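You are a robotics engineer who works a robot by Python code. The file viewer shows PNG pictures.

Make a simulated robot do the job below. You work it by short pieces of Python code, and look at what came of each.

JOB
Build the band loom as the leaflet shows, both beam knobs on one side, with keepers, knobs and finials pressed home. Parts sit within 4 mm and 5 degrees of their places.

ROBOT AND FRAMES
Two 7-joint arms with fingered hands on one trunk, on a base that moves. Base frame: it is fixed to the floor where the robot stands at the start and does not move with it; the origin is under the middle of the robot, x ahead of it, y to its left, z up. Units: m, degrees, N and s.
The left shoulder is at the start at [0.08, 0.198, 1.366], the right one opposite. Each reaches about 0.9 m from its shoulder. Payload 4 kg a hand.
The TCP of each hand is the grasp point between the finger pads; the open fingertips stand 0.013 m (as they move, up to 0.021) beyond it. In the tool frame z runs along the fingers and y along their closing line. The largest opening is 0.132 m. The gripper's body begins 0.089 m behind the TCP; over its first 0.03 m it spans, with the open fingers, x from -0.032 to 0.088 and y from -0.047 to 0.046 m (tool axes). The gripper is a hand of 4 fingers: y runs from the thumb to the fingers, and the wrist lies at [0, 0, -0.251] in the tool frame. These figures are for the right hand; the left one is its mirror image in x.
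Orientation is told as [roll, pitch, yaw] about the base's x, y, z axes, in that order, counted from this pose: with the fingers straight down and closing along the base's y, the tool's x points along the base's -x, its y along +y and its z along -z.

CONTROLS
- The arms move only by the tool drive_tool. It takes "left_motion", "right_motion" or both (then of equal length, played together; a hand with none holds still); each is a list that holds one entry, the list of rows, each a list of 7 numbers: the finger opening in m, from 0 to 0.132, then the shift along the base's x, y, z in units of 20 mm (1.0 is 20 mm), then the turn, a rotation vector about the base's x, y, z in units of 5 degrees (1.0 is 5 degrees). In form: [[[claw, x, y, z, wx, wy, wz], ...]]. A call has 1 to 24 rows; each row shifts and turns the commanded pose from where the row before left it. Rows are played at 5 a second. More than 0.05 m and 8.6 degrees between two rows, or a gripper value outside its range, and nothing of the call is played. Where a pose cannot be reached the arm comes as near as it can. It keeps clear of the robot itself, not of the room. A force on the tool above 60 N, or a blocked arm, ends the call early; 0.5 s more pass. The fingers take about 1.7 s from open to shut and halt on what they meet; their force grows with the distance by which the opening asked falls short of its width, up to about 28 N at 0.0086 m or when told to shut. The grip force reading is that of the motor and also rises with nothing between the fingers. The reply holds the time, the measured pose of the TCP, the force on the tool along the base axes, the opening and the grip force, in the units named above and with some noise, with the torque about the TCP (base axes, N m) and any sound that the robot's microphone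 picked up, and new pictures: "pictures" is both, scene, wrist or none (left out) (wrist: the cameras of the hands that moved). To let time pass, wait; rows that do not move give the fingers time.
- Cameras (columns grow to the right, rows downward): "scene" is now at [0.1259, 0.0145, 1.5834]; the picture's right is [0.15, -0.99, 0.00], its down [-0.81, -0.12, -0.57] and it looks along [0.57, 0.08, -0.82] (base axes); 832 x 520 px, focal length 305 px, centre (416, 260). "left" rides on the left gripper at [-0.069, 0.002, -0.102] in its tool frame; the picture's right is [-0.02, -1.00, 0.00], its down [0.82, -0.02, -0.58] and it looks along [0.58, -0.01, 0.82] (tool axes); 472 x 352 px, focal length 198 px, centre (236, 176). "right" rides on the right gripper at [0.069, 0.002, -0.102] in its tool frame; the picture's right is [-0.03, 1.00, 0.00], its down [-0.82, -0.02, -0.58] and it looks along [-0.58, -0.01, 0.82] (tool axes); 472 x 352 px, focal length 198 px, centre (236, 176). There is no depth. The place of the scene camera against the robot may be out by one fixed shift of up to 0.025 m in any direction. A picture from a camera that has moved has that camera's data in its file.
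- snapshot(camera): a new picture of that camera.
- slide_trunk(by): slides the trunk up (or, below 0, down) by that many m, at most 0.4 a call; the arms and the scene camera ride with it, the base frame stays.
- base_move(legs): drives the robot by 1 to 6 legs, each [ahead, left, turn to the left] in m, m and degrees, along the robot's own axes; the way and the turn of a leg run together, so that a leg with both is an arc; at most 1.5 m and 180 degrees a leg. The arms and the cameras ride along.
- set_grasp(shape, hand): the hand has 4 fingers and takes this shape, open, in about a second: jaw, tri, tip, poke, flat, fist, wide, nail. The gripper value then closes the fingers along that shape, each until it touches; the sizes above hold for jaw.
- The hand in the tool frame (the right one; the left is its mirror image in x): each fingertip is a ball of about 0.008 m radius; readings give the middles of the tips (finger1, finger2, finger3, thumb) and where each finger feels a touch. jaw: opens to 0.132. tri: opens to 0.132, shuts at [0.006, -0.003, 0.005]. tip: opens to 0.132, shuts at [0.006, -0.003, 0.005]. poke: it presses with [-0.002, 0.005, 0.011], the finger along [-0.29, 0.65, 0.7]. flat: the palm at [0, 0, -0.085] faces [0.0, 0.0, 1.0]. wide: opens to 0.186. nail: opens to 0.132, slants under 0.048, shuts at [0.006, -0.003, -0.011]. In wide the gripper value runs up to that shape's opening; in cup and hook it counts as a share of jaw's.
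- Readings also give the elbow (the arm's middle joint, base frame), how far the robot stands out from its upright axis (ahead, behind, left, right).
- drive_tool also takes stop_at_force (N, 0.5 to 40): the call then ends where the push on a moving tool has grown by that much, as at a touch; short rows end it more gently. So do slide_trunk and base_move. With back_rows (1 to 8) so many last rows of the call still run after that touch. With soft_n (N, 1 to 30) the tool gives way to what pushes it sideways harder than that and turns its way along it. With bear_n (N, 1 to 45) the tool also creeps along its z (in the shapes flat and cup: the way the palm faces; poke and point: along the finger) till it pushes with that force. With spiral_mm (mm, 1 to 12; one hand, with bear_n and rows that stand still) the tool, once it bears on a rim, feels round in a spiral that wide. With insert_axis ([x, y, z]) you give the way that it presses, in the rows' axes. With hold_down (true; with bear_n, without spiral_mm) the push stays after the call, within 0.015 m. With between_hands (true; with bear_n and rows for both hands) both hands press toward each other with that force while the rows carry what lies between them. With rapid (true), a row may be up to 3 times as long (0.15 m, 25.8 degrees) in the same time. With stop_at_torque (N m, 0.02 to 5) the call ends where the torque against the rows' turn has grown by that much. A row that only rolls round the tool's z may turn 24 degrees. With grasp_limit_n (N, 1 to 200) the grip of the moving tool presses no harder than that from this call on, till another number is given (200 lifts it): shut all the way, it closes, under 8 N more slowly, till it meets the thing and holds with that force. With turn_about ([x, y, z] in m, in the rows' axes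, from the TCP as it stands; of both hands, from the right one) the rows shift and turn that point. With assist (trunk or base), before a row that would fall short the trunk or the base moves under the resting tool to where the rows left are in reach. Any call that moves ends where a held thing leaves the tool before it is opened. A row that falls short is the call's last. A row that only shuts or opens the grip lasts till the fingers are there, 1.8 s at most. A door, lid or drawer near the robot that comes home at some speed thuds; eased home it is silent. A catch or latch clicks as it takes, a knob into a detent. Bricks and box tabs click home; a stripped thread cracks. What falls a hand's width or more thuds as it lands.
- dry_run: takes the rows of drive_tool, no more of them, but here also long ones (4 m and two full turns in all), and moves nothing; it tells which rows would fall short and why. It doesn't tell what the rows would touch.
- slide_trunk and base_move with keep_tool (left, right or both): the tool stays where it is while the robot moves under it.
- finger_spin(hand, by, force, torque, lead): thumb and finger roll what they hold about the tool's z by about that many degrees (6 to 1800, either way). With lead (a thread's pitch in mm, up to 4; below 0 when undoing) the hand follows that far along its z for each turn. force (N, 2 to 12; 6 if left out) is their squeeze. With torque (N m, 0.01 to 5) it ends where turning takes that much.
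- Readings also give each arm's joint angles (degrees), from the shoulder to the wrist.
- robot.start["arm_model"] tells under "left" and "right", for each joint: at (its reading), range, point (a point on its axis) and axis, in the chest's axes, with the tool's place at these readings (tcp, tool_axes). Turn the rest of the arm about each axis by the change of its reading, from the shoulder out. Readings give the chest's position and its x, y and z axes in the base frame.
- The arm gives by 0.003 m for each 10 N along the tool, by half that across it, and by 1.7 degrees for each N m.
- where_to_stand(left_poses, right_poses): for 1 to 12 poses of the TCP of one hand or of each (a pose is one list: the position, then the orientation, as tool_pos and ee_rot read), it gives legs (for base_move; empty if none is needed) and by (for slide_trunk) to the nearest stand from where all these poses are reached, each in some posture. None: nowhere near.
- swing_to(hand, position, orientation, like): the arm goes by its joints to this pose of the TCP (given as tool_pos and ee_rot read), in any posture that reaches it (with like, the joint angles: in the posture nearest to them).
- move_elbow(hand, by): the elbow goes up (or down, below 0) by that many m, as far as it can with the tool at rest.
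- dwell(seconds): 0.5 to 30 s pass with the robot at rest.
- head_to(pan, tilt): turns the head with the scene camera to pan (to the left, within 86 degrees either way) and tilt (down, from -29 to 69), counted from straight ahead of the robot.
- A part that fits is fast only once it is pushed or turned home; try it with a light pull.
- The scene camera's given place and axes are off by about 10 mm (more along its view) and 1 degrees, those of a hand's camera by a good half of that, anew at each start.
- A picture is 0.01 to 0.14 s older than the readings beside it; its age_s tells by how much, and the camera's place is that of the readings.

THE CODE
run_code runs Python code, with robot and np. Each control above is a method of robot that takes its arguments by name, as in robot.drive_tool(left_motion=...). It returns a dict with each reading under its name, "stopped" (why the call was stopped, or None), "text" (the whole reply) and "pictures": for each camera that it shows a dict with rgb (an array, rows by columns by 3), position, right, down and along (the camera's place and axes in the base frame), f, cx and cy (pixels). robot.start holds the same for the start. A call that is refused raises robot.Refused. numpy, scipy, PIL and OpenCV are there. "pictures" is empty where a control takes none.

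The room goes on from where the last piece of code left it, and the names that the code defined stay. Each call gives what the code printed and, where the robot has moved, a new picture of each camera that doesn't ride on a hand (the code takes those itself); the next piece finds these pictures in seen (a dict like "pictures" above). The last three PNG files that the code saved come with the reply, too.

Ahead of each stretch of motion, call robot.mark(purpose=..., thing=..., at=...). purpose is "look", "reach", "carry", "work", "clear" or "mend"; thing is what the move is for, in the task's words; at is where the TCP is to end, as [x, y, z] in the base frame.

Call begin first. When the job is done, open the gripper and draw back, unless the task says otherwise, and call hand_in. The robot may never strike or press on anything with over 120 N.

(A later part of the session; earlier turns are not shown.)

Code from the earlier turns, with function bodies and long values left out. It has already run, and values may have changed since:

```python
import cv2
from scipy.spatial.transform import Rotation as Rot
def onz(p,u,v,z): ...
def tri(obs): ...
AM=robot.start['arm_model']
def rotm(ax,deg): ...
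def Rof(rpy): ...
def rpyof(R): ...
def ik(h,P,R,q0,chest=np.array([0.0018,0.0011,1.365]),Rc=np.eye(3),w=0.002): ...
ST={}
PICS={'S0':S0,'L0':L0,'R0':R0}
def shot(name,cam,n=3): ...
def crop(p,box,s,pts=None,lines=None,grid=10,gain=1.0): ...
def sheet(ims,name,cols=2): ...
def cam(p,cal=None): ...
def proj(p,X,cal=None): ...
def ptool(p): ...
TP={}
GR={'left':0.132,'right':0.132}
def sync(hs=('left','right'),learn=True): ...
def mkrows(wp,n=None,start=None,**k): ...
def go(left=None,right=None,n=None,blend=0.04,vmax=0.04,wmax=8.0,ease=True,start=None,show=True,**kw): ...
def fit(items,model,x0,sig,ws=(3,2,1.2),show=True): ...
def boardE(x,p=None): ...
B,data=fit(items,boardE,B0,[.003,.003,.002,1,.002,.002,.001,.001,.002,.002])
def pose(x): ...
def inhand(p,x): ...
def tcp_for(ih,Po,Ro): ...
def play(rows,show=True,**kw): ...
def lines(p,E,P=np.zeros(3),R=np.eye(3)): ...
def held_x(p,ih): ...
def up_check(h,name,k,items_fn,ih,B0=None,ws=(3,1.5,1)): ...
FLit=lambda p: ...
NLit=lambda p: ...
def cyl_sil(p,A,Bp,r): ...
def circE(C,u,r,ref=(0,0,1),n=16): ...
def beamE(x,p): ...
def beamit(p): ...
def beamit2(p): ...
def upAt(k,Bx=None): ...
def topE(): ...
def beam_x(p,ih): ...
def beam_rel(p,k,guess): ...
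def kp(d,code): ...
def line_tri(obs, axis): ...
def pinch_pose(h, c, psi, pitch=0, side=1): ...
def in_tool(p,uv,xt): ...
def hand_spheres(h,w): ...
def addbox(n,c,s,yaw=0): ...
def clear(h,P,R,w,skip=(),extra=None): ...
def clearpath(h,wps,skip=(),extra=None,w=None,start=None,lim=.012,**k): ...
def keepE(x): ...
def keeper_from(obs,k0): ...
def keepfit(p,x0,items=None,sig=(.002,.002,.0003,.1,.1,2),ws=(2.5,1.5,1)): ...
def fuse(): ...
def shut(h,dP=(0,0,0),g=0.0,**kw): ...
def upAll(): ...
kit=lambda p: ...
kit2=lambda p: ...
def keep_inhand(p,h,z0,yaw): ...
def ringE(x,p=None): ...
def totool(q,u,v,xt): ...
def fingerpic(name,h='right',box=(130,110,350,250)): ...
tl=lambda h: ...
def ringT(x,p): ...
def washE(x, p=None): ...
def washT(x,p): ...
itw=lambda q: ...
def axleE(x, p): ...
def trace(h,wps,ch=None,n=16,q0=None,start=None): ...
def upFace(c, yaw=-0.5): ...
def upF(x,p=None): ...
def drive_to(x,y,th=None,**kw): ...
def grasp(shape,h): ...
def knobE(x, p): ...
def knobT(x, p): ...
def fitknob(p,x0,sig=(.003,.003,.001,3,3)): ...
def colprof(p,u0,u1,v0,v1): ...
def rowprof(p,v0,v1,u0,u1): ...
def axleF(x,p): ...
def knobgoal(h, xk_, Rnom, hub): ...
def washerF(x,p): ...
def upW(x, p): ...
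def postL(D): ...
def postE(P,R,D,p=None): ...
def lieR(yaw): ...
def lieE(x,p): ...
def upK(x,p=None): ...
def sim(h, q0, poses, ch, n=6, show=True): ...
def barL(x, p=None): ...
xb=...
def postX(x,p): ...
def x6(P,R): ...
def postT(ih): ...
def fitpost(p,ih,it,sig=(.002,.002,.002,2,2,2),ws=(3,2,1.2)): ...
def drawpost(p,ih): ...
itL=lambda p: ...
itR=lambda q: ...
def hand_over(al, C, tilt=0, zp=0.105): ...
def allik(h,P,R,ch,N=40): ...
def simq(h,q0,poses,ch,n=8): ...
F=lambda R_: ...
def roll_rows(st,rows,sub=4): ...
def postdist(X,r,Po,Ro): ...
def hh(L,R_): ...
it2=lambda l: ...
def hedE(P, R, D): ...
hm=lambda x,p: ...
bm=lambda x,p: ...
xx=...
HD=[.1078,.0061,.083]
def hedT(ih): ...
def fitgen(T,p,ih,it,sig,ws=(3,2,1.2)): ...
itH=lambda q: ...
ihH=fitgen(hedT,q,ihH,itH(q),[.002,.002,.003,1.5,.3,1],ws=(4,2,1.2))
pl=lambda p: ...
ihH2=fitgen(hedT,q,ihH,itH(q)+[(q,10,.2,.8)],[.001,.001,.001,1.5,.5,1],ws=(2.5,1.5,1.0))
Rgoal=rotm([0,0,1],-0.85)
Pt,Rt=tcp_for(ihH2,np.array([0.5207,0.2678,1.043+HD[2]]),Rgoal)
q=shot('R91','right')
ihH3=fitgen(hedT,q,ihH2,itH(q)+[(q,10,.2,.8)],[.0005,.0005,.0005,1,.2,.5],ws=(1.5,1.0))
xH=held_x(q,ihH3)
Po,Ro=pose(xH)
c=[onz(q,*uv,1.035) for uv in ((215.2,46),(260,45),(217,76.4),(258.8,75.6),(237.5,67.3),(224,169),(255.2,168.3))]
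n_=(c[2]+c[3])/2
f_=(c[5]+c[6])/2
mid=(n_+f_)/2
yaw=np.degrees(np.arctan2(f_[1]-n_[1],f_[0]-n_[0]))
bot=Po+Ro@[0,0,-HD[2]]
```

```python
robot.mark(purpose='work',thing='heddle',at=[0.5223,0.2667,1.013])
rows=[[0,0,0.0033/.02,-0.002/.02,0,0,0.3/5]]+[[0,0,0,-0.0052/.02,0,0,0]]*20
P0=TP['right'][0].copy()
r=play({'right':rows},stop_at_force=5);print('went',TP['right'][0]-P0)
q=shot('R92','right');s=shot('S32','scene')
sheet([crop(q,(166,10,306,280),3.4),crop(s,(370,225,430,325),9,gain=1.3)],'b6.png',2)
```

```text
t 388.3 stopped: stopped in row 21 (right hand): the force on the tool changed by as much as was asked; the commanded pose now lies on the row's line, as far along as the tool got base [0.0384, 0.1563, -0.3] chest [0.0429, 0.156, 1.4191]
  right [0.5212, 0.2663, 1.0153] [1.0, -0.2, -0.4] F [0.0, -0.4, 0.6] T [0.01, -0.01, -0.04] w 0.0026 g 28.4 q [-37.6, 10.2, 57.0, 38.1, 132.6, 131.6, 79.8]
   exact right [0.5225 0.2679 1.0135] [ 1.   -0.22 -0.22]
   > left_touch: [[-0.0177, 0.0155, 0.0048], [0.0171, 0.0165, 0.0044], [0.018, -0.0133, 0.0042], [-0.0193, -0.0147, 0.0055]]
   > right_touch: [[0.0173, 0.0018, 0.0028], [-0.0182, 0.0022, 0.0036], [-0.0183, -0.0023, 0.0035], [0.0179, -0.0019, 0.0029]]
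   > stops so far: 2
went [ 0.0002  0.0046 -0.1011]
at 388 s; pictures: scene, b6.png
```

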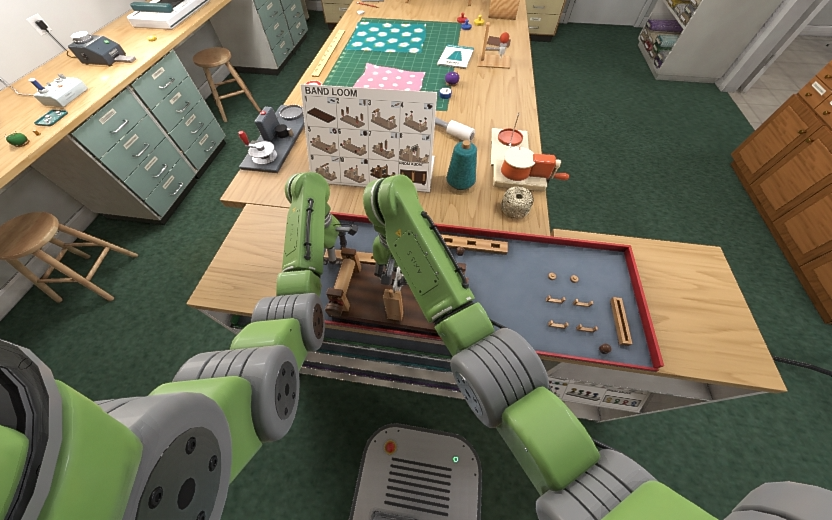

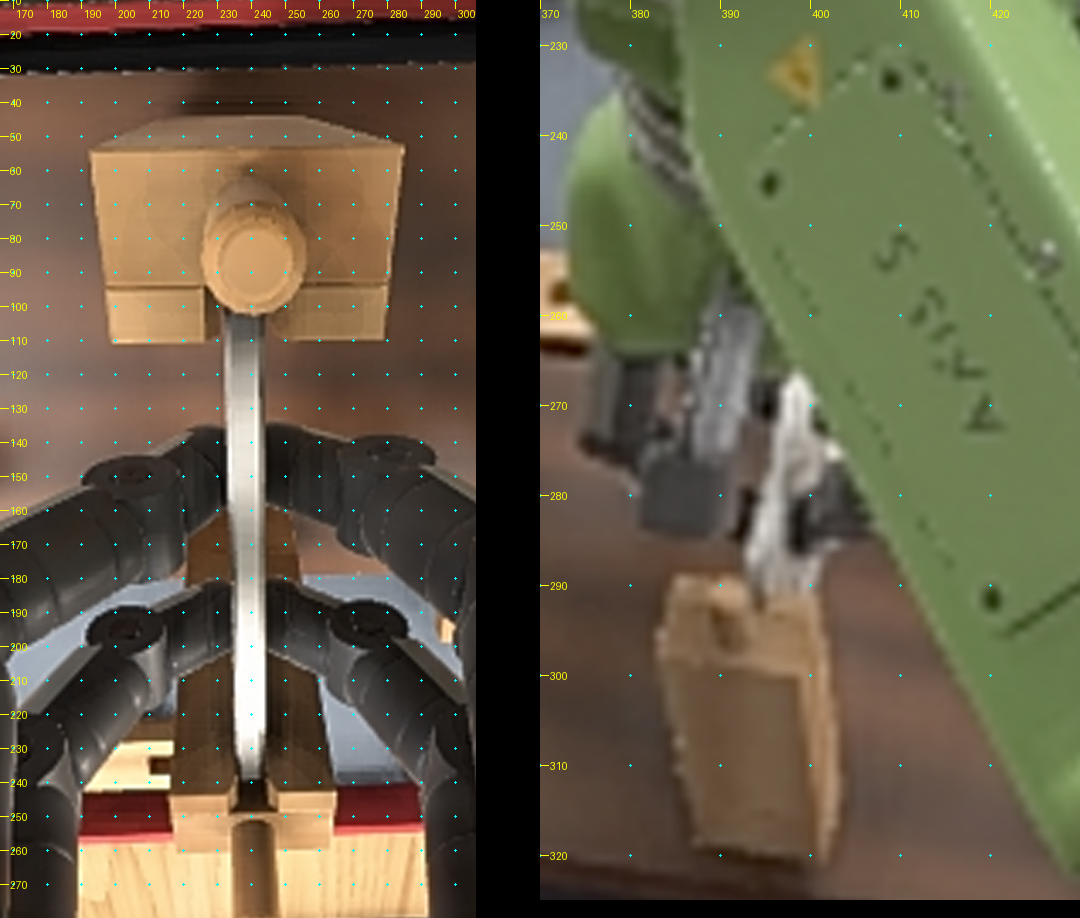

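```python
ims=[]
for k,C in (('L40',[.4598,-.2489,.899]),('L41',[.4598,-.2489,.899]),('R88',[.4598,-.2489,.899]),('R41',[.695,.12,.899]),('R59',[.695,.12,.899]),('R79',[.695,.12,.899]),('L55',[.695,.12,.899]),('R85',[.695,.12,.899])):
    pp=PICS[k];c=proj(pp,np.array(C));dist=np.linalg.norm(cam(pp)[0]-C);r_=max(16,198*.028/dist)
    print(k,cam(pp)[0],c,round(dist,3));ims.append(crop(pp,(c[0]-r_,c[1]-r_,c[0]+r_,c[1]+r_),480/(2*r_),gain=1.6,pts=[c]))
sheet(ims,'c1.png',4)
l=shot('L67','left')
BDm=list(xb[4:])
def barE(P,R):
    E=barL([0,0,0,0]+BDm);L,W=BDm[0]/2,BDm[1]/2
    E=E+[(a-[0,0,.012],b-[0,0,.012]) for a,b in E[:4]]
    return [(R@a+P,R@b+P) for a,b in E]
def barT(ih):
    def f(x,p):
        P,R=ptool(p);dR=Rot.from_rotvec(np.radians(x[3:])).as_matrix();return barE(P+R@(dR@ih[0]+x[:3]),R@dR@ih[1])
    return f
def fitbar(p,ih,sig=(.002,.002,.002,.7,.7,1),ws=(4,2,1.2)):
    it=[(p,1,.36,.66),(p,1,.8,.9),(p,3,.1,.2),(p,3,.34,.64),(p,2,.15,.85)]+[(p,12+k,0,1) for k in range(8)]
    x,d=fit(it,barT(ih),np.zeros(6),sig,ws=ws);dR=Rot.from_rotvec(np.radians(x[3:])).as_matrix();return (dR@ih[0]+x[:3],dR@ih[1])
ihB=fitbar(l,inhand(l,[xx[0]+.002,xx[1],.906,0,0,xx[2]]),sig=(.002,.002,.001,.3,.3,1));print(ihB)
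crop(l,(186,0,296,215),4.5,lines=lines(l,barT(ihB)(np.zeros(6),l))).save('c2.png')
```

```text
L40 [ 0.6574 -0.043   1.1663] [467.6615  97.4303] 0.391
L41 [ 0.5968 -0.3278  1.0488] [395.104  154.8578] 0.218
R88 [ 0.4657 -0.3004  1.0772] [307.3598  28.7138] 0.186
R41 [0.5839 0.2948 1.1532] [46.7925 56.2116] 0.328
R59 [0.6514 0.2025 1.066 ] [137.0874 105.9847] 0.191
R79 [ 0.597  -0.1804  1.1004] [227.8492 242.6239] 0.375
L55 [0.4797 0.2663 1.0568] [345.5989 149.5052] 0.304
R85 [ 0.6339 -0.0861  1.1829] [135.4191 104.3555] 0.356
fit [ 0.0027  0.0001  0.0019  0.0067  0.1032 -0.4206] 
 sd [0.0003 0.0001 0.0003 0.2939 0.2634 0.0792] 
 res [(1, -0.13), (1, 0.03), (3, 0.03), (3, -0.11), (2, -0.22), (12, 0.05), (13, 0.04), (14, 0.03), (15, 0.04), (16, 0.05), (17, -0.07), (18, 0.06), (19, -0.07)]
(array([-0.0488,  0.0013,  0.0006]), array([[ 0.0055,  1.    , -0.008 ],
       [ 1.    , -0.0055,  0.0001],
       [ 0.    , -0.008 , -1.    ]]))
at 388 s; pictures: c1.png, c2.png
```

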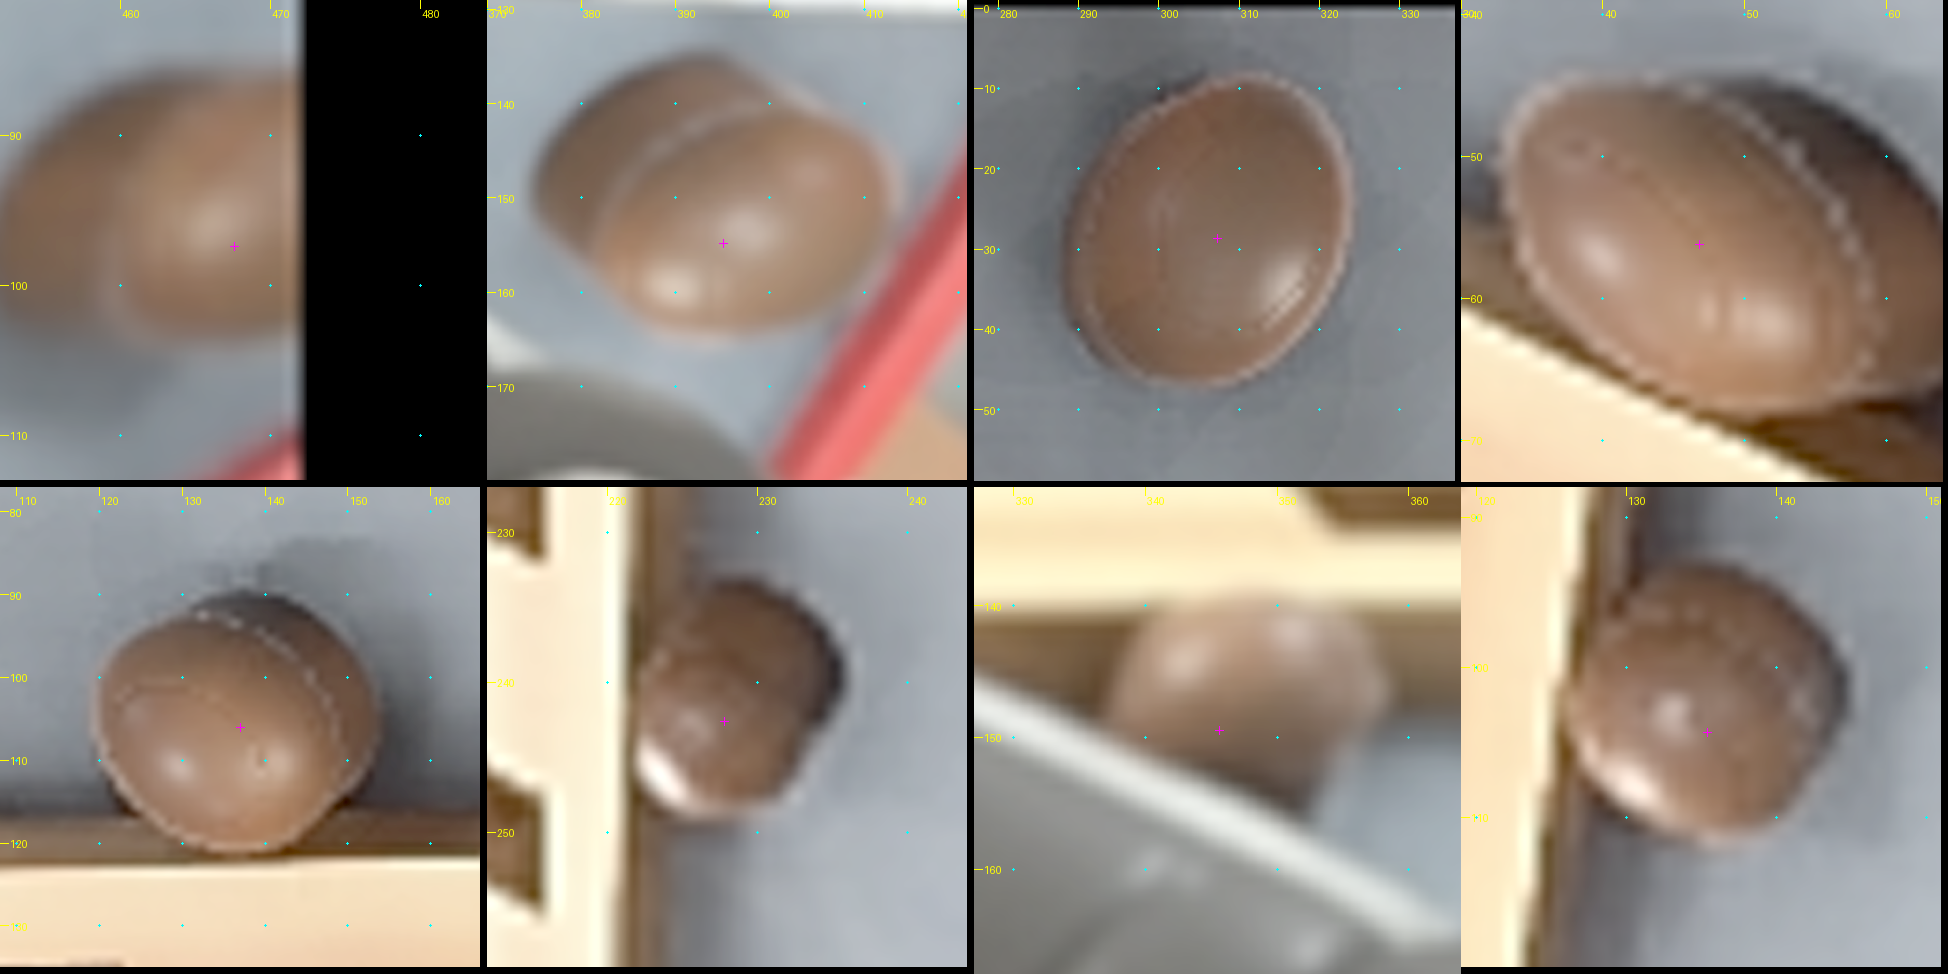

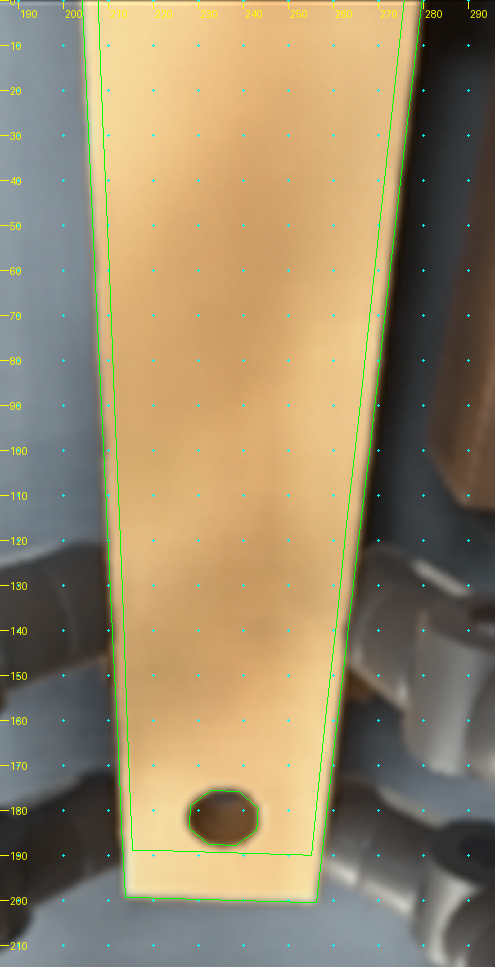

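```python
q8=PICS['R88']
for uv in ((313,88),(322,102),(375,90),(366,101),(393,87),(403,99),(463,88),(455,98)): print(uv,onz(q8,*uv,.905))
print('stand',onz(q8,221.5,60.5,.9015),onz(q8,250,60,.9015),onz(q8,247,187,.9015))
addbox('cr1',[.517,-.2125,.9],[.009,.052,.026]);addbox('cr2',[.517,-.145,.9],[.009,.052,.026])
addbox('heddle',[.5219,.2666,.985],[.108,.0061,.083])
f2=np.array([.4598,-.2489,.8985])
for psi in (-60,-45,-30,-15,0,20,45):
    P,R=pinch_pose('right',f2,psi,-10);c=clear('right',P,R,.04,skip=('fin2','floor'));k=sorted(c,key=c.get)[:3]
    qq,e=ik('right',P,R,np.array([31,12,38,53,134,130,12.]),np.array([.042,.153,1.42]));print(psi,[(n,round(c[n]*1000,1)) for n in k],qq.round(),round(e,1))
```

```text
(313, 88) [ 0.4987 -0.239   0.905 ]
(322, 102) [ 0.5098 -0.2293  0.905 ]
(375, 90) [ 0.5012 -0.1884  0.905 ]
(366, 101) [ 0.5097 -0.1927  0.905 ]
(393, 87) [ 0.4993 -0.1748  0.905 ]
(403, 99) [ 0.5088 -0.1626  0.905 ]
(463, 88) [ 0.5013 -0.1182  0.905 ]
(455, 98) [ 0.5089 -0.12    0.905 ]
stand [ 0.4782 -0.312   0.9015] [ 0.4783 -0.2901  0.9015] [ 0.6012 -0.2911  0.9015]
-60 [('nearrim', np.float64(-2.3)), ('cr1', np.float64(9.6)), ('hstand', np.float64(16.1))] [ 29. -10.  32.  83. 135. 118.  80.] 0.0
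-45 [('cr1', np.float64(0.7)), ('nearrim', np.float64(1.4)), ('hstand', np.float64(6.3))] [ 30. -11.  33.  82. 139. 116.  66.] 0.0
-30 [('hstand', np.float64(-3.9)), ('cr1', np.float64(-2.6)), ('nearrim', np.float64(6.8))] [ 31. -12.  34.  81. 142. 115.  51.] 0.0
-15 [('hstand', np.float64(-2.5)), ('cr1', np.float64(2.3)), ('nearrim', np.float64(13.2))] [ 32. -12.  36.  80. 144. 116.  35.] 0.0
0 [('hstand', np.float64(4.7)), ('cr1', np.float64(9.2)), ('nearrim', np.float64(20.6))] [ 33. -12.  37.  78. 146. 117.  19.] 0.0
20 [('hstand', np.float64(4.3)), ('nearrim', np.float64(11.0)), ('cr1', np.float64(18.5))] [ 34. -12.  39.  75. 148. 119.  -3.] 0.0
45 [('cr1', np.float64(1.4)), ('nearrim', np.float64(1.4)), ('hstand', np.float64(7.5))] [ 35. -12.  43.  70. 147. 123. -31.] 0.0
at 388 s; pictures: none, as the robot has not moved
```

```python
sheet([crop(PICS['R88'],(305,75,385,115),11,gain=1.2),crop(PICS['R87'],(225,48,285,90),11,gain=1.2),crop(PICS['R89'],(305,73,385,113),11,gain=1.2)],'c3.png',2)
```

```text
at 388 s; pictures: c3.png
```

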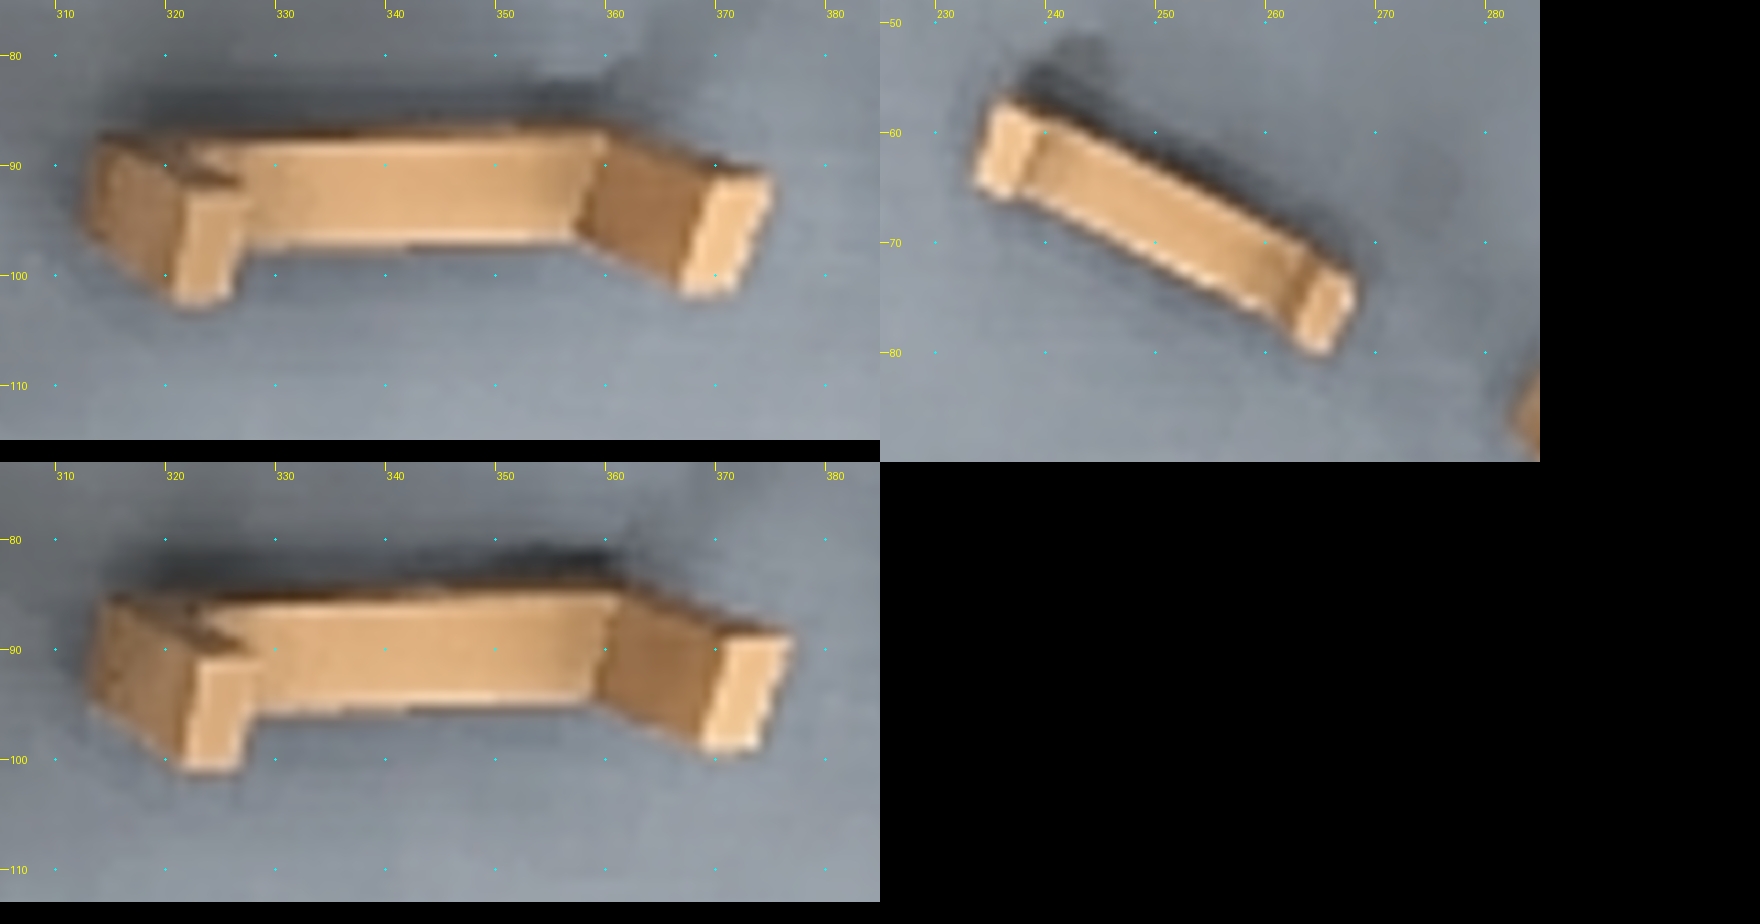

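```python
q7=PICS['R87']
print(tri([(q8,322.2,92.3),(q7,235.7,57.2)]),tri([(q8,320.8,102.6),(q7,233.5,65)]),tri([(q8,375.2,91),(q7,268.5,73.8)]),tri([(q8,371.8,101.6),(q7,265.5,80.3)]),onz(q8,314,87.3,.887),onz(q8,312.4,96.2,.887))
addbox('cr1',[.5055,-.2125,.898],[.009,.044,.022]);addbox('cr2',[.5055,-.143,.898],[.009,.044,.022]);addbox('hstand',[.5405,-.301,.894],[.124,.023,.015])
for pit in(-20,-25,-30,-35):
  for psi in (-10,0,10,20):
    P,R=pinch_pose('right',f2,psi,pit);c=clear('right',P,R,.036,skip=('fin2','floor'));c0=clear('right',P,R,.0,skip=('fin2','floor'));c={n:min(c[n],c0[n]) for n in c};k=sorted(c,key=c.get)[:3]
    qq,e=ik('right',P,R,np.array([31,12,38,53,134,130,12.]),np.array([.042,.153,1.42]));print(pit,psi,[(n,round(float(c[n])*1000,1)) for n in k],qq.round(),round(e,1))
```

```text
(array([ 0.5013, -0.2324,  0.9089]), [0.0, 0.0]) (array([ 0.5094, -0.2316,  0.9085]), [0.0001, 0.0001]) (array([ 0.5014, -0.1897,  0.9077]), [0.0001, 0.0001]) (array([ 0.5092, -0.1898,  0.9085]), [0.0003, 0.0003]) [ 0.5015 -0.2318  0.887 ] [ 0.5091 -0.2317  0.887 ]
-20 -10 [('cr1', -4.2), ('hstand', 5.0), ('nearrim', 14.4)] [ 35. -19.  34.  88. 156. 103.  33.] 0.0
-20 0 [('cr1', -0.4), ('hstand', 9.3), ('nearrim', 19.3)] [ 37. -18.  35.  86. 159. 106.  20.] 0.0
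-20 10 [('cr1', 1.5), ('hstand', 9.8), ('nearrim', 14.4)] [ 39. -17.  36.  84. 160. 109.   8.] 0.0
-20 20 [('cr1', 4.3), ('hstand', 5.9), ('nearrim', 10.1)] [ 40. -15.  37.  81. 160. 112.  -5.] 0.0
-25 -10 [('cr1', -1.4), ('hstand', 7.4), ('nearrim', 13.7)] [ 37. -22.  33.  92. 162.  96.  34.] 0.0
-25 0 [('cr1', 1.8), ('hstand', 11.0), ('nearrim', 18.6)] [ 40. -11.  16. 101. 163. 104.  19.] 0.0
-25 10 [('cr1', 3.5), ('hstand', 10.3), ('nearrim', 13.7)] [ 41.   5. -12. 114. 163. 111.   6.] 0.4
-25 20 [('cr1', 6.1), ('hstand', 6.1), ('nearrim', 9.4)] [ 43.   7. -12. 112. 163. 117.  -8.] 0.6
-30 -10 [('cr1', 1.6), ('hstand', 9.8), ('nearrim', 12.9)] [ 38.  -1. -12. 120. 163.  97.  34.] 5.3
-30 0 [('cr1', 4.5), ('hstand', 12.9), ('nearrim', 17.4)] [ 40.   2. -12. 118. 163. 104.  20.] 12.8
-30 10 [('cr1', 6.1), ('hstand', 10.8), ('nearrim', 12.9)] [ 42.   5. -12. 116. 163. 111.   6.] 16.6
-30 20 [('hstand', 6.4), ('cr1', 8.3), ('nearrim', 8.7)] [ 44.   7. -12. 113. 163. 118.  -9.] 16.7
-35 -10 [('cr1', 4.7), ('nearrim', 12.2), ('hstand', 12.2)] [ 36.  -3. -12. 122. 163.  92.  38.] 18.9
-35 0 [('cr1', 7.5), ('hstand', 14.9), ('nearrim', 16.1)] [ 39.   0. -12. 120. 163. 102.  22.] 28.2
-35 10 [('cr1', 9.0), ('hstand', 11.2), ('nearrim', 12.2)] [ 42.   4. -12. 117. 163. 112.   6.] 32.9
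-35 20 [('hstand', 6.6), ('nearrim', 8.0), ('cr1', 10.9)] [ 45.   8. -12. 113. 163. 121. -11.] 32.7
at 388 s; pictures: none, as the robot has not moved
```

```python
addbox('cr1',[.5053,-.211,.8978],[.008,.043,.0216]);addbox('nearrim',[.4285,.1,.8895],[.006,1,.009])
res=[]
lo,hi=np.array(AM['right']['range']).T
for side in (1,-1):
  for pit in(-20,-15,-10,-5,0,5,10,15):
    for psi in range(-90,121,15):
        P,R=pinch_pose('right',f2,psi,pit,side);c=clear('right',P,R,.034,skip=('fin2','floor'));c0=clear('right',P,R,.0,skip=('fin2','floor'));c={n:min(c[n],c0[n]) for n in c};k=sorted(c,key=c.get)[:2]
        zf=(P+R@[-.018*side,0,.005])[2]
        if c[k[0]]>.004 and zf>=f2[2]-1e-6:
            qq,e=ik('right',P,R,np.array([31,-5,38,70,140,120,12.-psi]),np.array([.042,.153,1.42]));res.append((c[k[0]],side,pit,psi,[(n,round(float(c[n])*1000,1)) for n in k],qq.round(),round(e,1)))
for x in sorted(res,key=lambda x:-x[0])[:22]: print(x[1:])
```

```text
(-1, 15, 0, [('nearrim', 5.8), ('hstand', 10.4)], array([ 28.,  -4.,  47.,  53., 118., 140.,   6.]), 0.0)
(-1, 15, -30, [('nearrim', 5.8), ('cr1', 10.1)], array([ 31.,  -2.,  47.,  50., 124., 143.,  33.]), 0.0)
(-1, 15, -15, [('nearrim', 5.8), ('hstand', 18.3)], array([ 29.,  -3.,  47.,  51., 121., 142.,  19.]), 0.0)
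(-1, 15, 30, [('nearrim', 5.8), ('hstand', 6.5)], array([ 25.,  -6.,  45.,  60., 117., 135., -18.]), 0.0)
(-1, 15, 15, [('hstand', 5.7), ('nearrim', 5.8)], array([ 26.,  -5.,  46.,  56., 117., 138.,  -6.]), 0.0)
at 388 s; pictures: none, as the robot has not moved
```

```python
def finpts(C,Rm,g):
    r1,h1,a,zc,c=g;t=np.linspace(0,2*np.pi,40,endpoint=False);ring=lambda r,z:np.c_[r*np.cos(t),r*np.sin(t),np.full(40,z)]
    cyl=np.vstack([ring(r1,0),ring(r1,h1)]);dome=np.vstack([ring(a*np.cos(p),zc+c*np.sin(p)) for p in np.linspace(-np.pi/2,np.pi/2,17)])
    return [X@Rm.T+C for X in (cyl,dome)]
def finL(p,C,g,Rm=np.eye(3)):
    out=[]
    for X in finpts(np.array(C,float),Rm,g):
        uv=proj(p,X).astype(np.float32);h=cv2.convexHull(uv)[:,0];out.append(np.vstack([h,h[:1]]))
    return out
FG=[.0112,.012,.0122,.0155,.008]
def showfin(lst,name,g):
    ims=[]
    for k,C in lst:
        pp=PICS[k];c=proj(pp,np.array(C)+[0,0,.012]);dist=np.linalg.norm(cam(pp)[0]-C);r_=max(16,198*.030/dist)
        ims.append(crop(pp,(c[0]-r_,c[1]-r_,c[0]+r_,c[1]+r_),480/(2*r_),gain=1.6,lines=finL(pp,C,g),grid=0))
    sheet(ims,name,4)
A2=[.4598,-.2489,.887];A1=[.6955,.121,.887]
showfin([('L41',A2),('L42',A2),('R88',A2),('S32',A2),('R41',A1),('R59',A1),('R79',A1),('L55',A1)],'c4.png',FG)
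```

```text
at 388 s; pictures: c4.png
```

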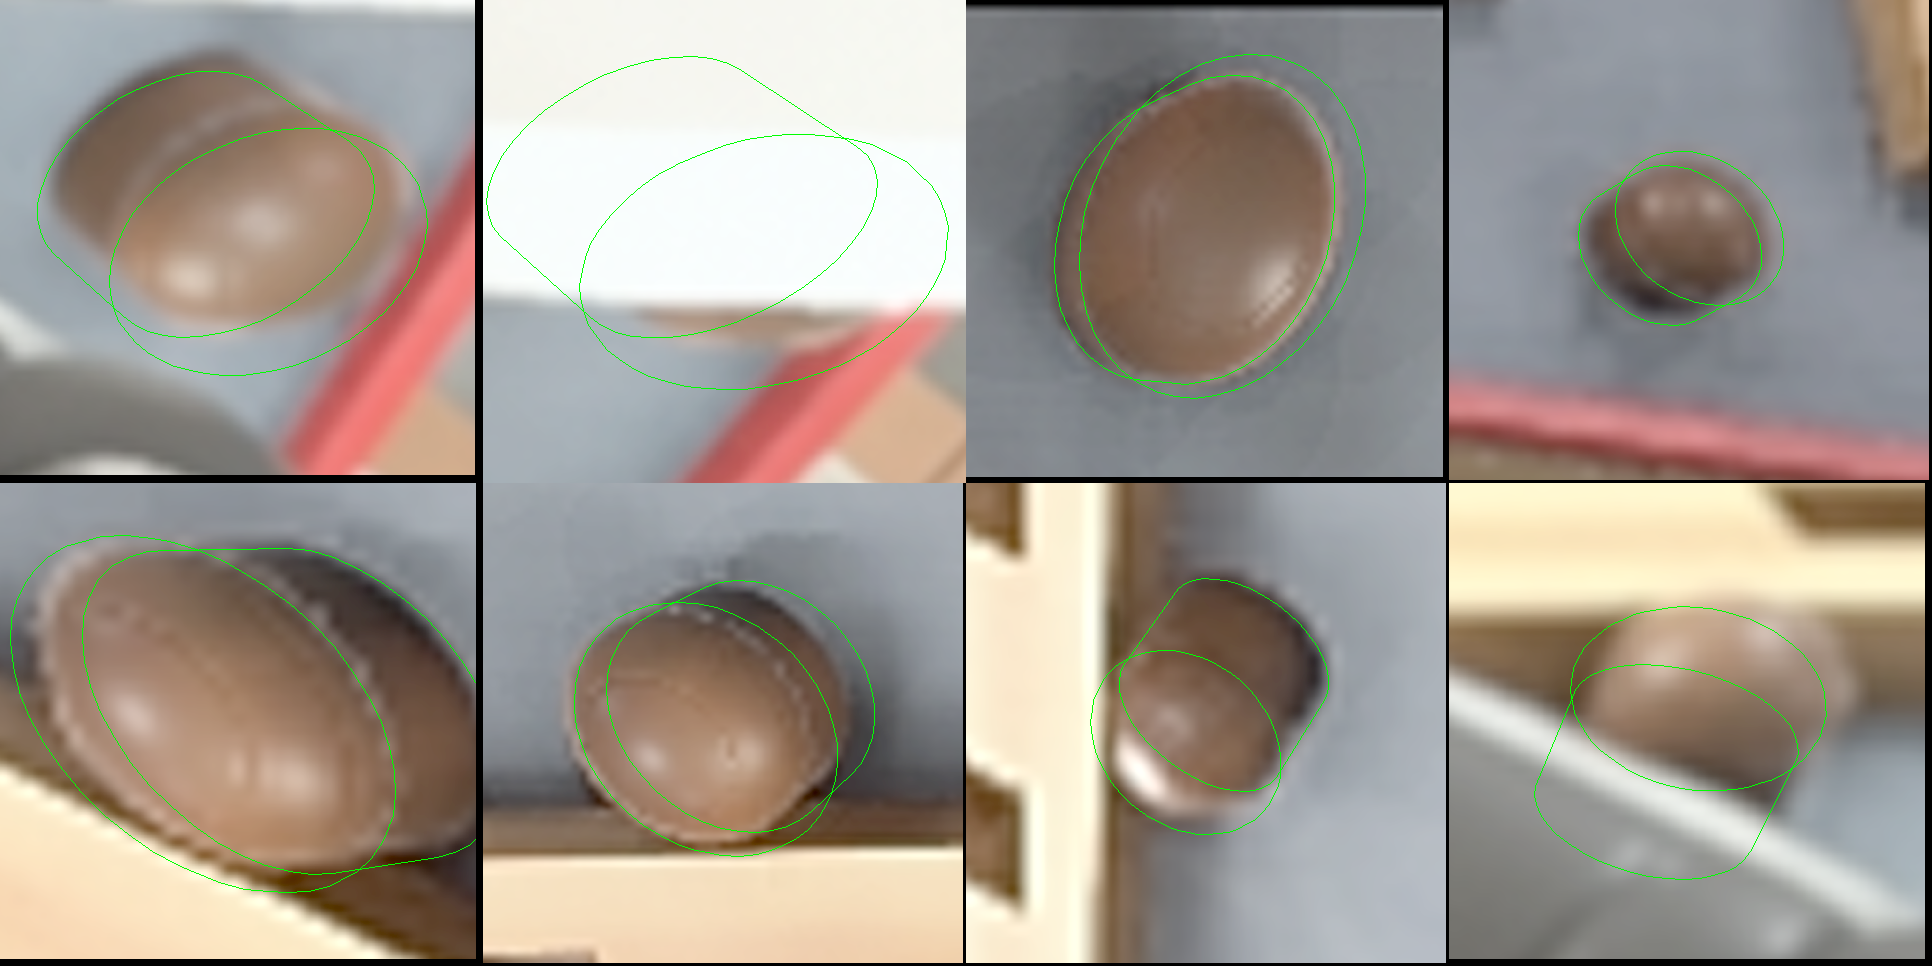

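```python
FG=[.0103,.012,.0113,.0145,.007]
showfin([('L41',[.4598,-.2505,.887]),('L42',A2),('R88',[.4598,-.2492,.887]),('S32',A2),('R41',A1),('R59',[.6955,.1195,.887]),('R79',A1),('L55',[.697,.1175,.887])],'c5.png',FG)
```

```text
at 388 s; pictures: c5.png
```

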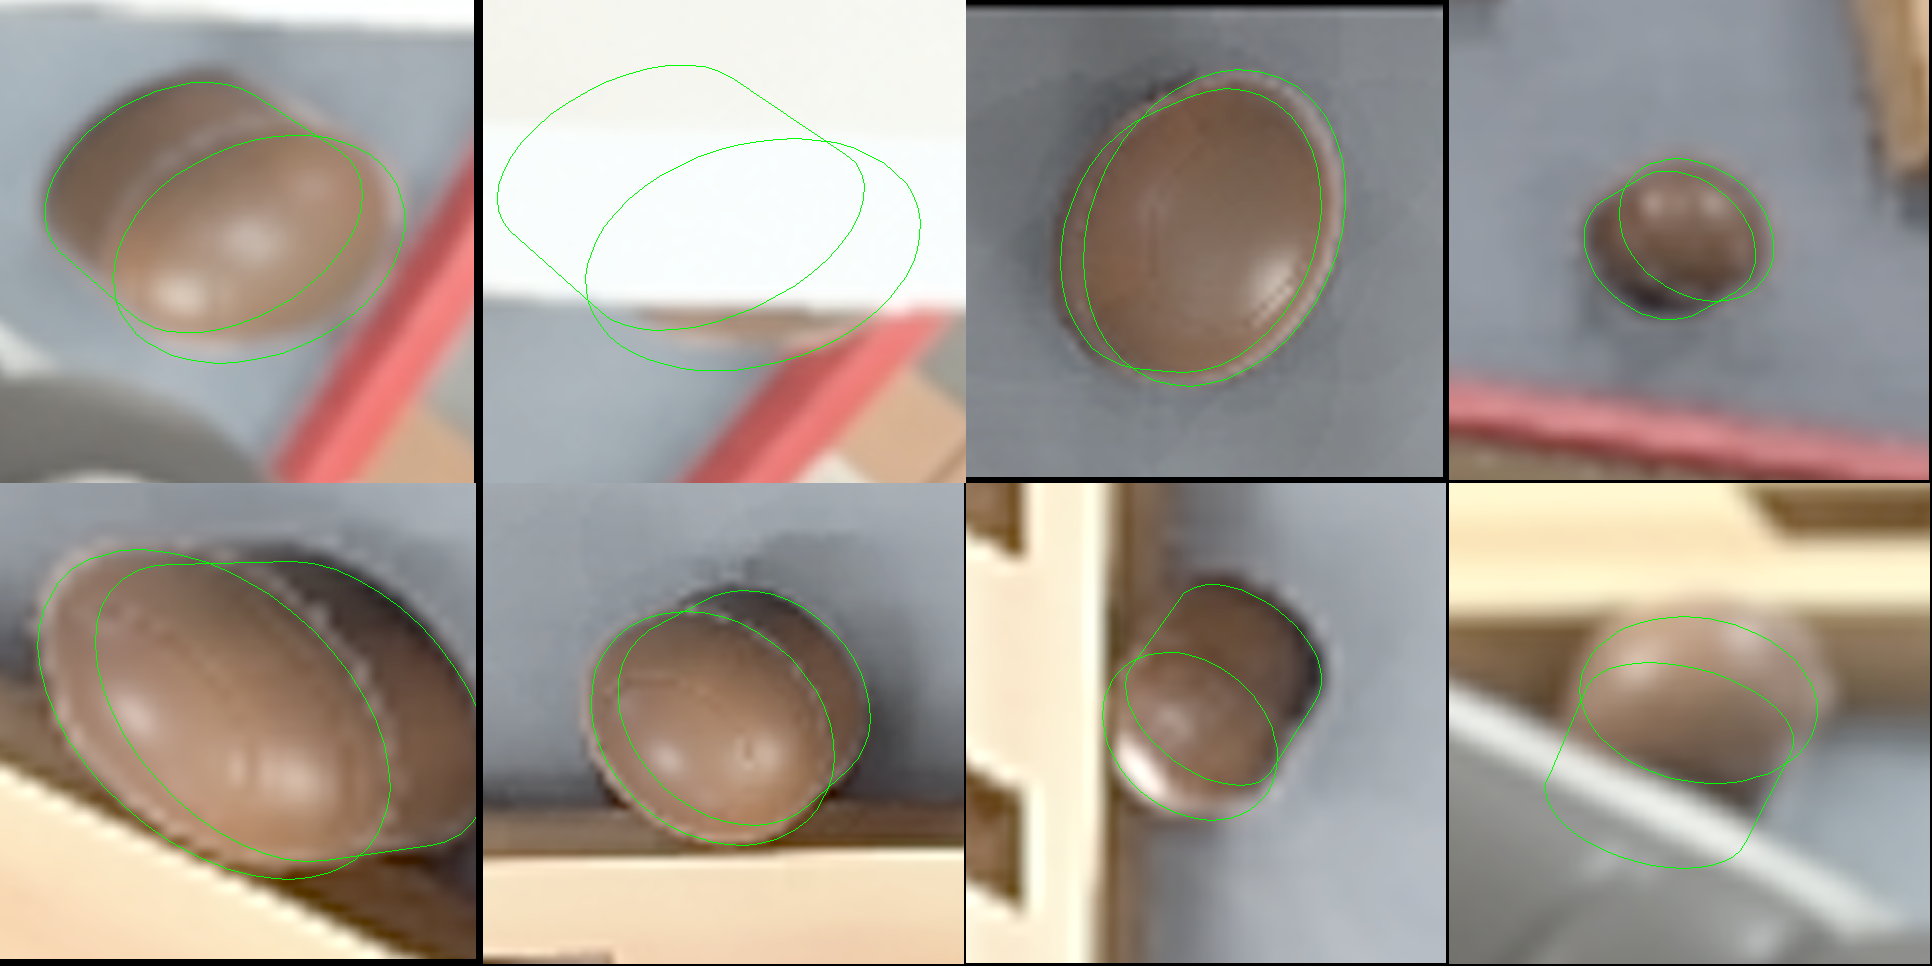

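```python
FG=[.0105,.012,.0115,.014,.007]
fuse()
f2=np.array([.4598,-.2492,.8985]);Pf2,Rf2=pinch_pose('right',f2,20,-19)
P0,R0=TP['right']
wr=[(P0+[0,0,.055],None,0.034),(np.array([0.52,0.10,1.075]),Rof([0,-5,5]),None),(np.array([0.485,-0.20,1.02]),Rof([0,-15,18]),None),(Pf2+[0,0,.04],Rf2,0.034)]
# bar frame: local y along the bar, +y = gripped end
pinmid=np.array([0.5219,0.2666]);Rbar=rotm([0,0,1],-90.8)
Pb,Rb=tcp_for(ihB,np.r_[pinmid,1.0585+.012+.007],Rbar);print(Pb,rpyof(Rb))
L0,RL0=TP['left']
wl=[(L0+[0.003,0,.12],None,None),(np.array([0.615,0.43,1.085]),Rof([0,0,-118]),None),(np.array([0.58,0.31,1.092]),Rof([0,0,-170]),None),(Pb,Rb,None)]
GR['right']=0.024
rr=[[0.024,0,0,0,0,0,0]]*2+mkrows({'right':wr},blend=.04)['right'];n=len(rr);nl=len(mkrows({'left':wl})['left']);print(n,nl)
n=max(n,nl);rl=mkrows({'left':wl},n=n)['left'];rr=[[0.024,0,0,0,0,0,0]]*2+mkrows({'right':wr},n=n-2,blend=.04)['right']
d=robot.dry_run(left_motion=F(rl),right_motion=F(rr));print(d['text'])
exB=np.array([[x,y,.0066,.0065] for x in np.linspace(-.121,.023,13) for y in(-.008,.011)])
clearpath('left',wl,w=.027,extra=exB,skip=('bar','floor','prong'),lim=.03);clearpath('right',wr,w=.03,skip=('floor',),lim=.03)
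g=[]
for L,R_ in zip(roll_rows(TP['left'],rl,2),roll_rows(TP['right'],rr,2)):
    A=np.vstack([hand_spheres('left',.027),exB]);Bq=hand_spheres('right',.03);X=A[:,:3]@L[1].T+L[0];Y=Bq[:,:3]@R_[1].T+R_[0]
    g.append((np.linalg.norm(X[:,None]-Y[None],axis=2)-A[:,3:]-Bq[:,3][None]).min())
print('hands apart',min(g));print(np.round(rr[:6],2));print(np.round(rl[:6],2))
```

```text
[0.5707 0.2669 1.0777] [  0.0043  -0.4588 178.8849]
19 16
every row is in reach
left fingertips at the last pose, as now bent (base frame): [[0.552, 0.246, 1.075], [0.588, 0.245, 1.074], [0.589, 0.284, 1.075], [0.552, 0.285, 1.074]]
right fingertips at the last pose, as now bent (base frame): [[0.457, -0.244, 0.939], [0.489, -0.233, 0.95], [0.493, -0.245, 0.95], [0.461, -0.256, 0.938]]
clearance left {'board': 8.7, 'upFL': 21.9, 'beamL': 25.1, 'kpFL': 20.3, 'postF': 29.4, 'pinF': 6.2, 'pinN': 7.1}
clearance right {'heddle': 11.3, 'fin2': 21.9, 'postF': 22.0, 'postN': 21.6}
hands apart 0.09487001178699701
[[ 0.02  0.    0.    0.    0.    0.    0.  ]
 [ 0.02  0.    0.    0.    0.    0.    0.  ]
 [ 0.03  0.    0.    1.07  0.    0.    0.  ]
 [ 0.03 -0.01 -0.64  1.44 -0.01 -0.03  0.03]
 [ 0.03 -0.02 -1.57  0.31 -0.04 -0.22  0.24]
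 [ 0.03 -0.02 -1.95  0.06 -0.04 -0.22  0.24]]
[[ 0.    0.02  0.    0.9   0.    0.    0.  ]
 [ 0.    0.04  0.    1.64  0.    0.    0.  ]
 [ 0.    0.04 -0.    1.64  0.    0.    0.  ]
 [ 0.   -0.04 -0.25  1.54  0.    0.    0.  ]
 [ 0.   -0.08 -0.34  0.84  0.01 -0.   -1.17]
 [ 0.   -0.11 -0.44  0.72  0.02 -0.   -1.31]]
at 388 s; pictures: scene
```

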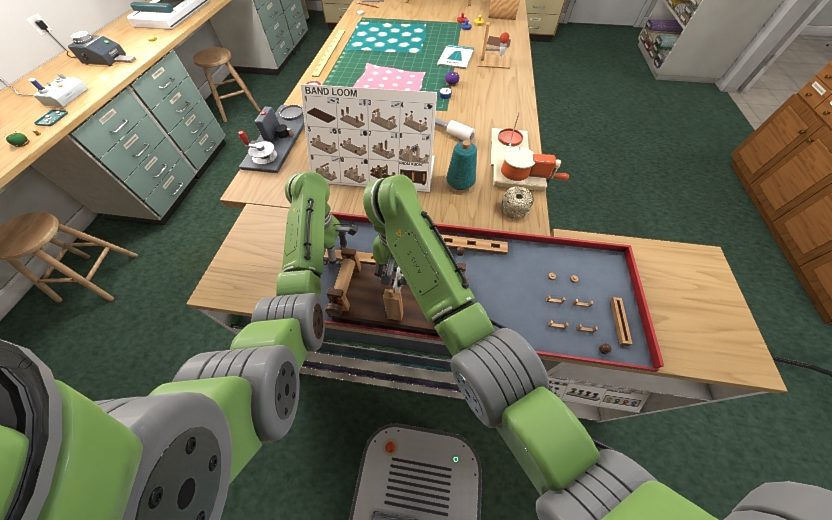

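```python
wl[-1]=(Pb+[0,0,.004],Rb,None);wl[-2]=(np.array([0.58,0.31,1.096]),Rof([0,0,-170]),None)
rl=mkrows({'left':wl},n=n)['left']
robot.mark(purpose='carry',thing='top bar',at=[0.571,0.267,1.048])
r=play({'left':rl+[[0,0,0,0,0,0,0]],'right':rr+[[0.034,0,0,0,0,0,0]]})
l=shot('L68','left');q=shot('R93','right');s=shot('S33','scene')
sheet([crop(l,(0,0,472,352),2,lines=lines(l,barT(ihB)(np.zeros(6),l))+pl(l)+lines(l,boardE(B)),grid=0),crop(q,(0,0,472,352),2,lines=finL(q,[.4598,-.2492,.887],FG),grid=0)],'h.png')
crop(s,(360,235,440,335),9,gain=1.3).save('d1.png')
```

```text
t 393.5 stopped: None base [0.0384, 0.1563, -0.3] chest [0.0414, 0.1536, 1.43]
  left [0.5697, 0.2655, 1.0829] [0.2, -0.3, 178.8] F [0.5, 0.3, 0.3] T [0.01, -0.03, -0.01] w 0.0239 g 27.7 q [-10.2, 1.7, 63.1, 53.2, 75.1, -164.4, -5.9]
  right [0.4766, -0.2455, 0.9479] [0.4, -19.2, 19.9] F [-0.4, 0.4, 0.4] T [-0.04, 0.04, 0.0] w 0.0342 g 0.1 q [39.3, -25.0, 60.1, 66.2, 160.3, 111.6, -4.0]
   exact left [0.5718 0.2651 1.0836] [  0.21  -0.35 178.68]
   exact right [ 0.4771 -0.246   0.9477] [  0.19 -19.24  19.99]
   > left_touch: [[-0.0175, 0.016, 0.0055], [0.0179, 0.017, 0.0051], [0.0178, -0.0132, 0.0038], [-0.019, -0.0142, 0.0048]]
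   > stops so far: 2
at 393 s; pictures: scene, h.png, d1.png
```

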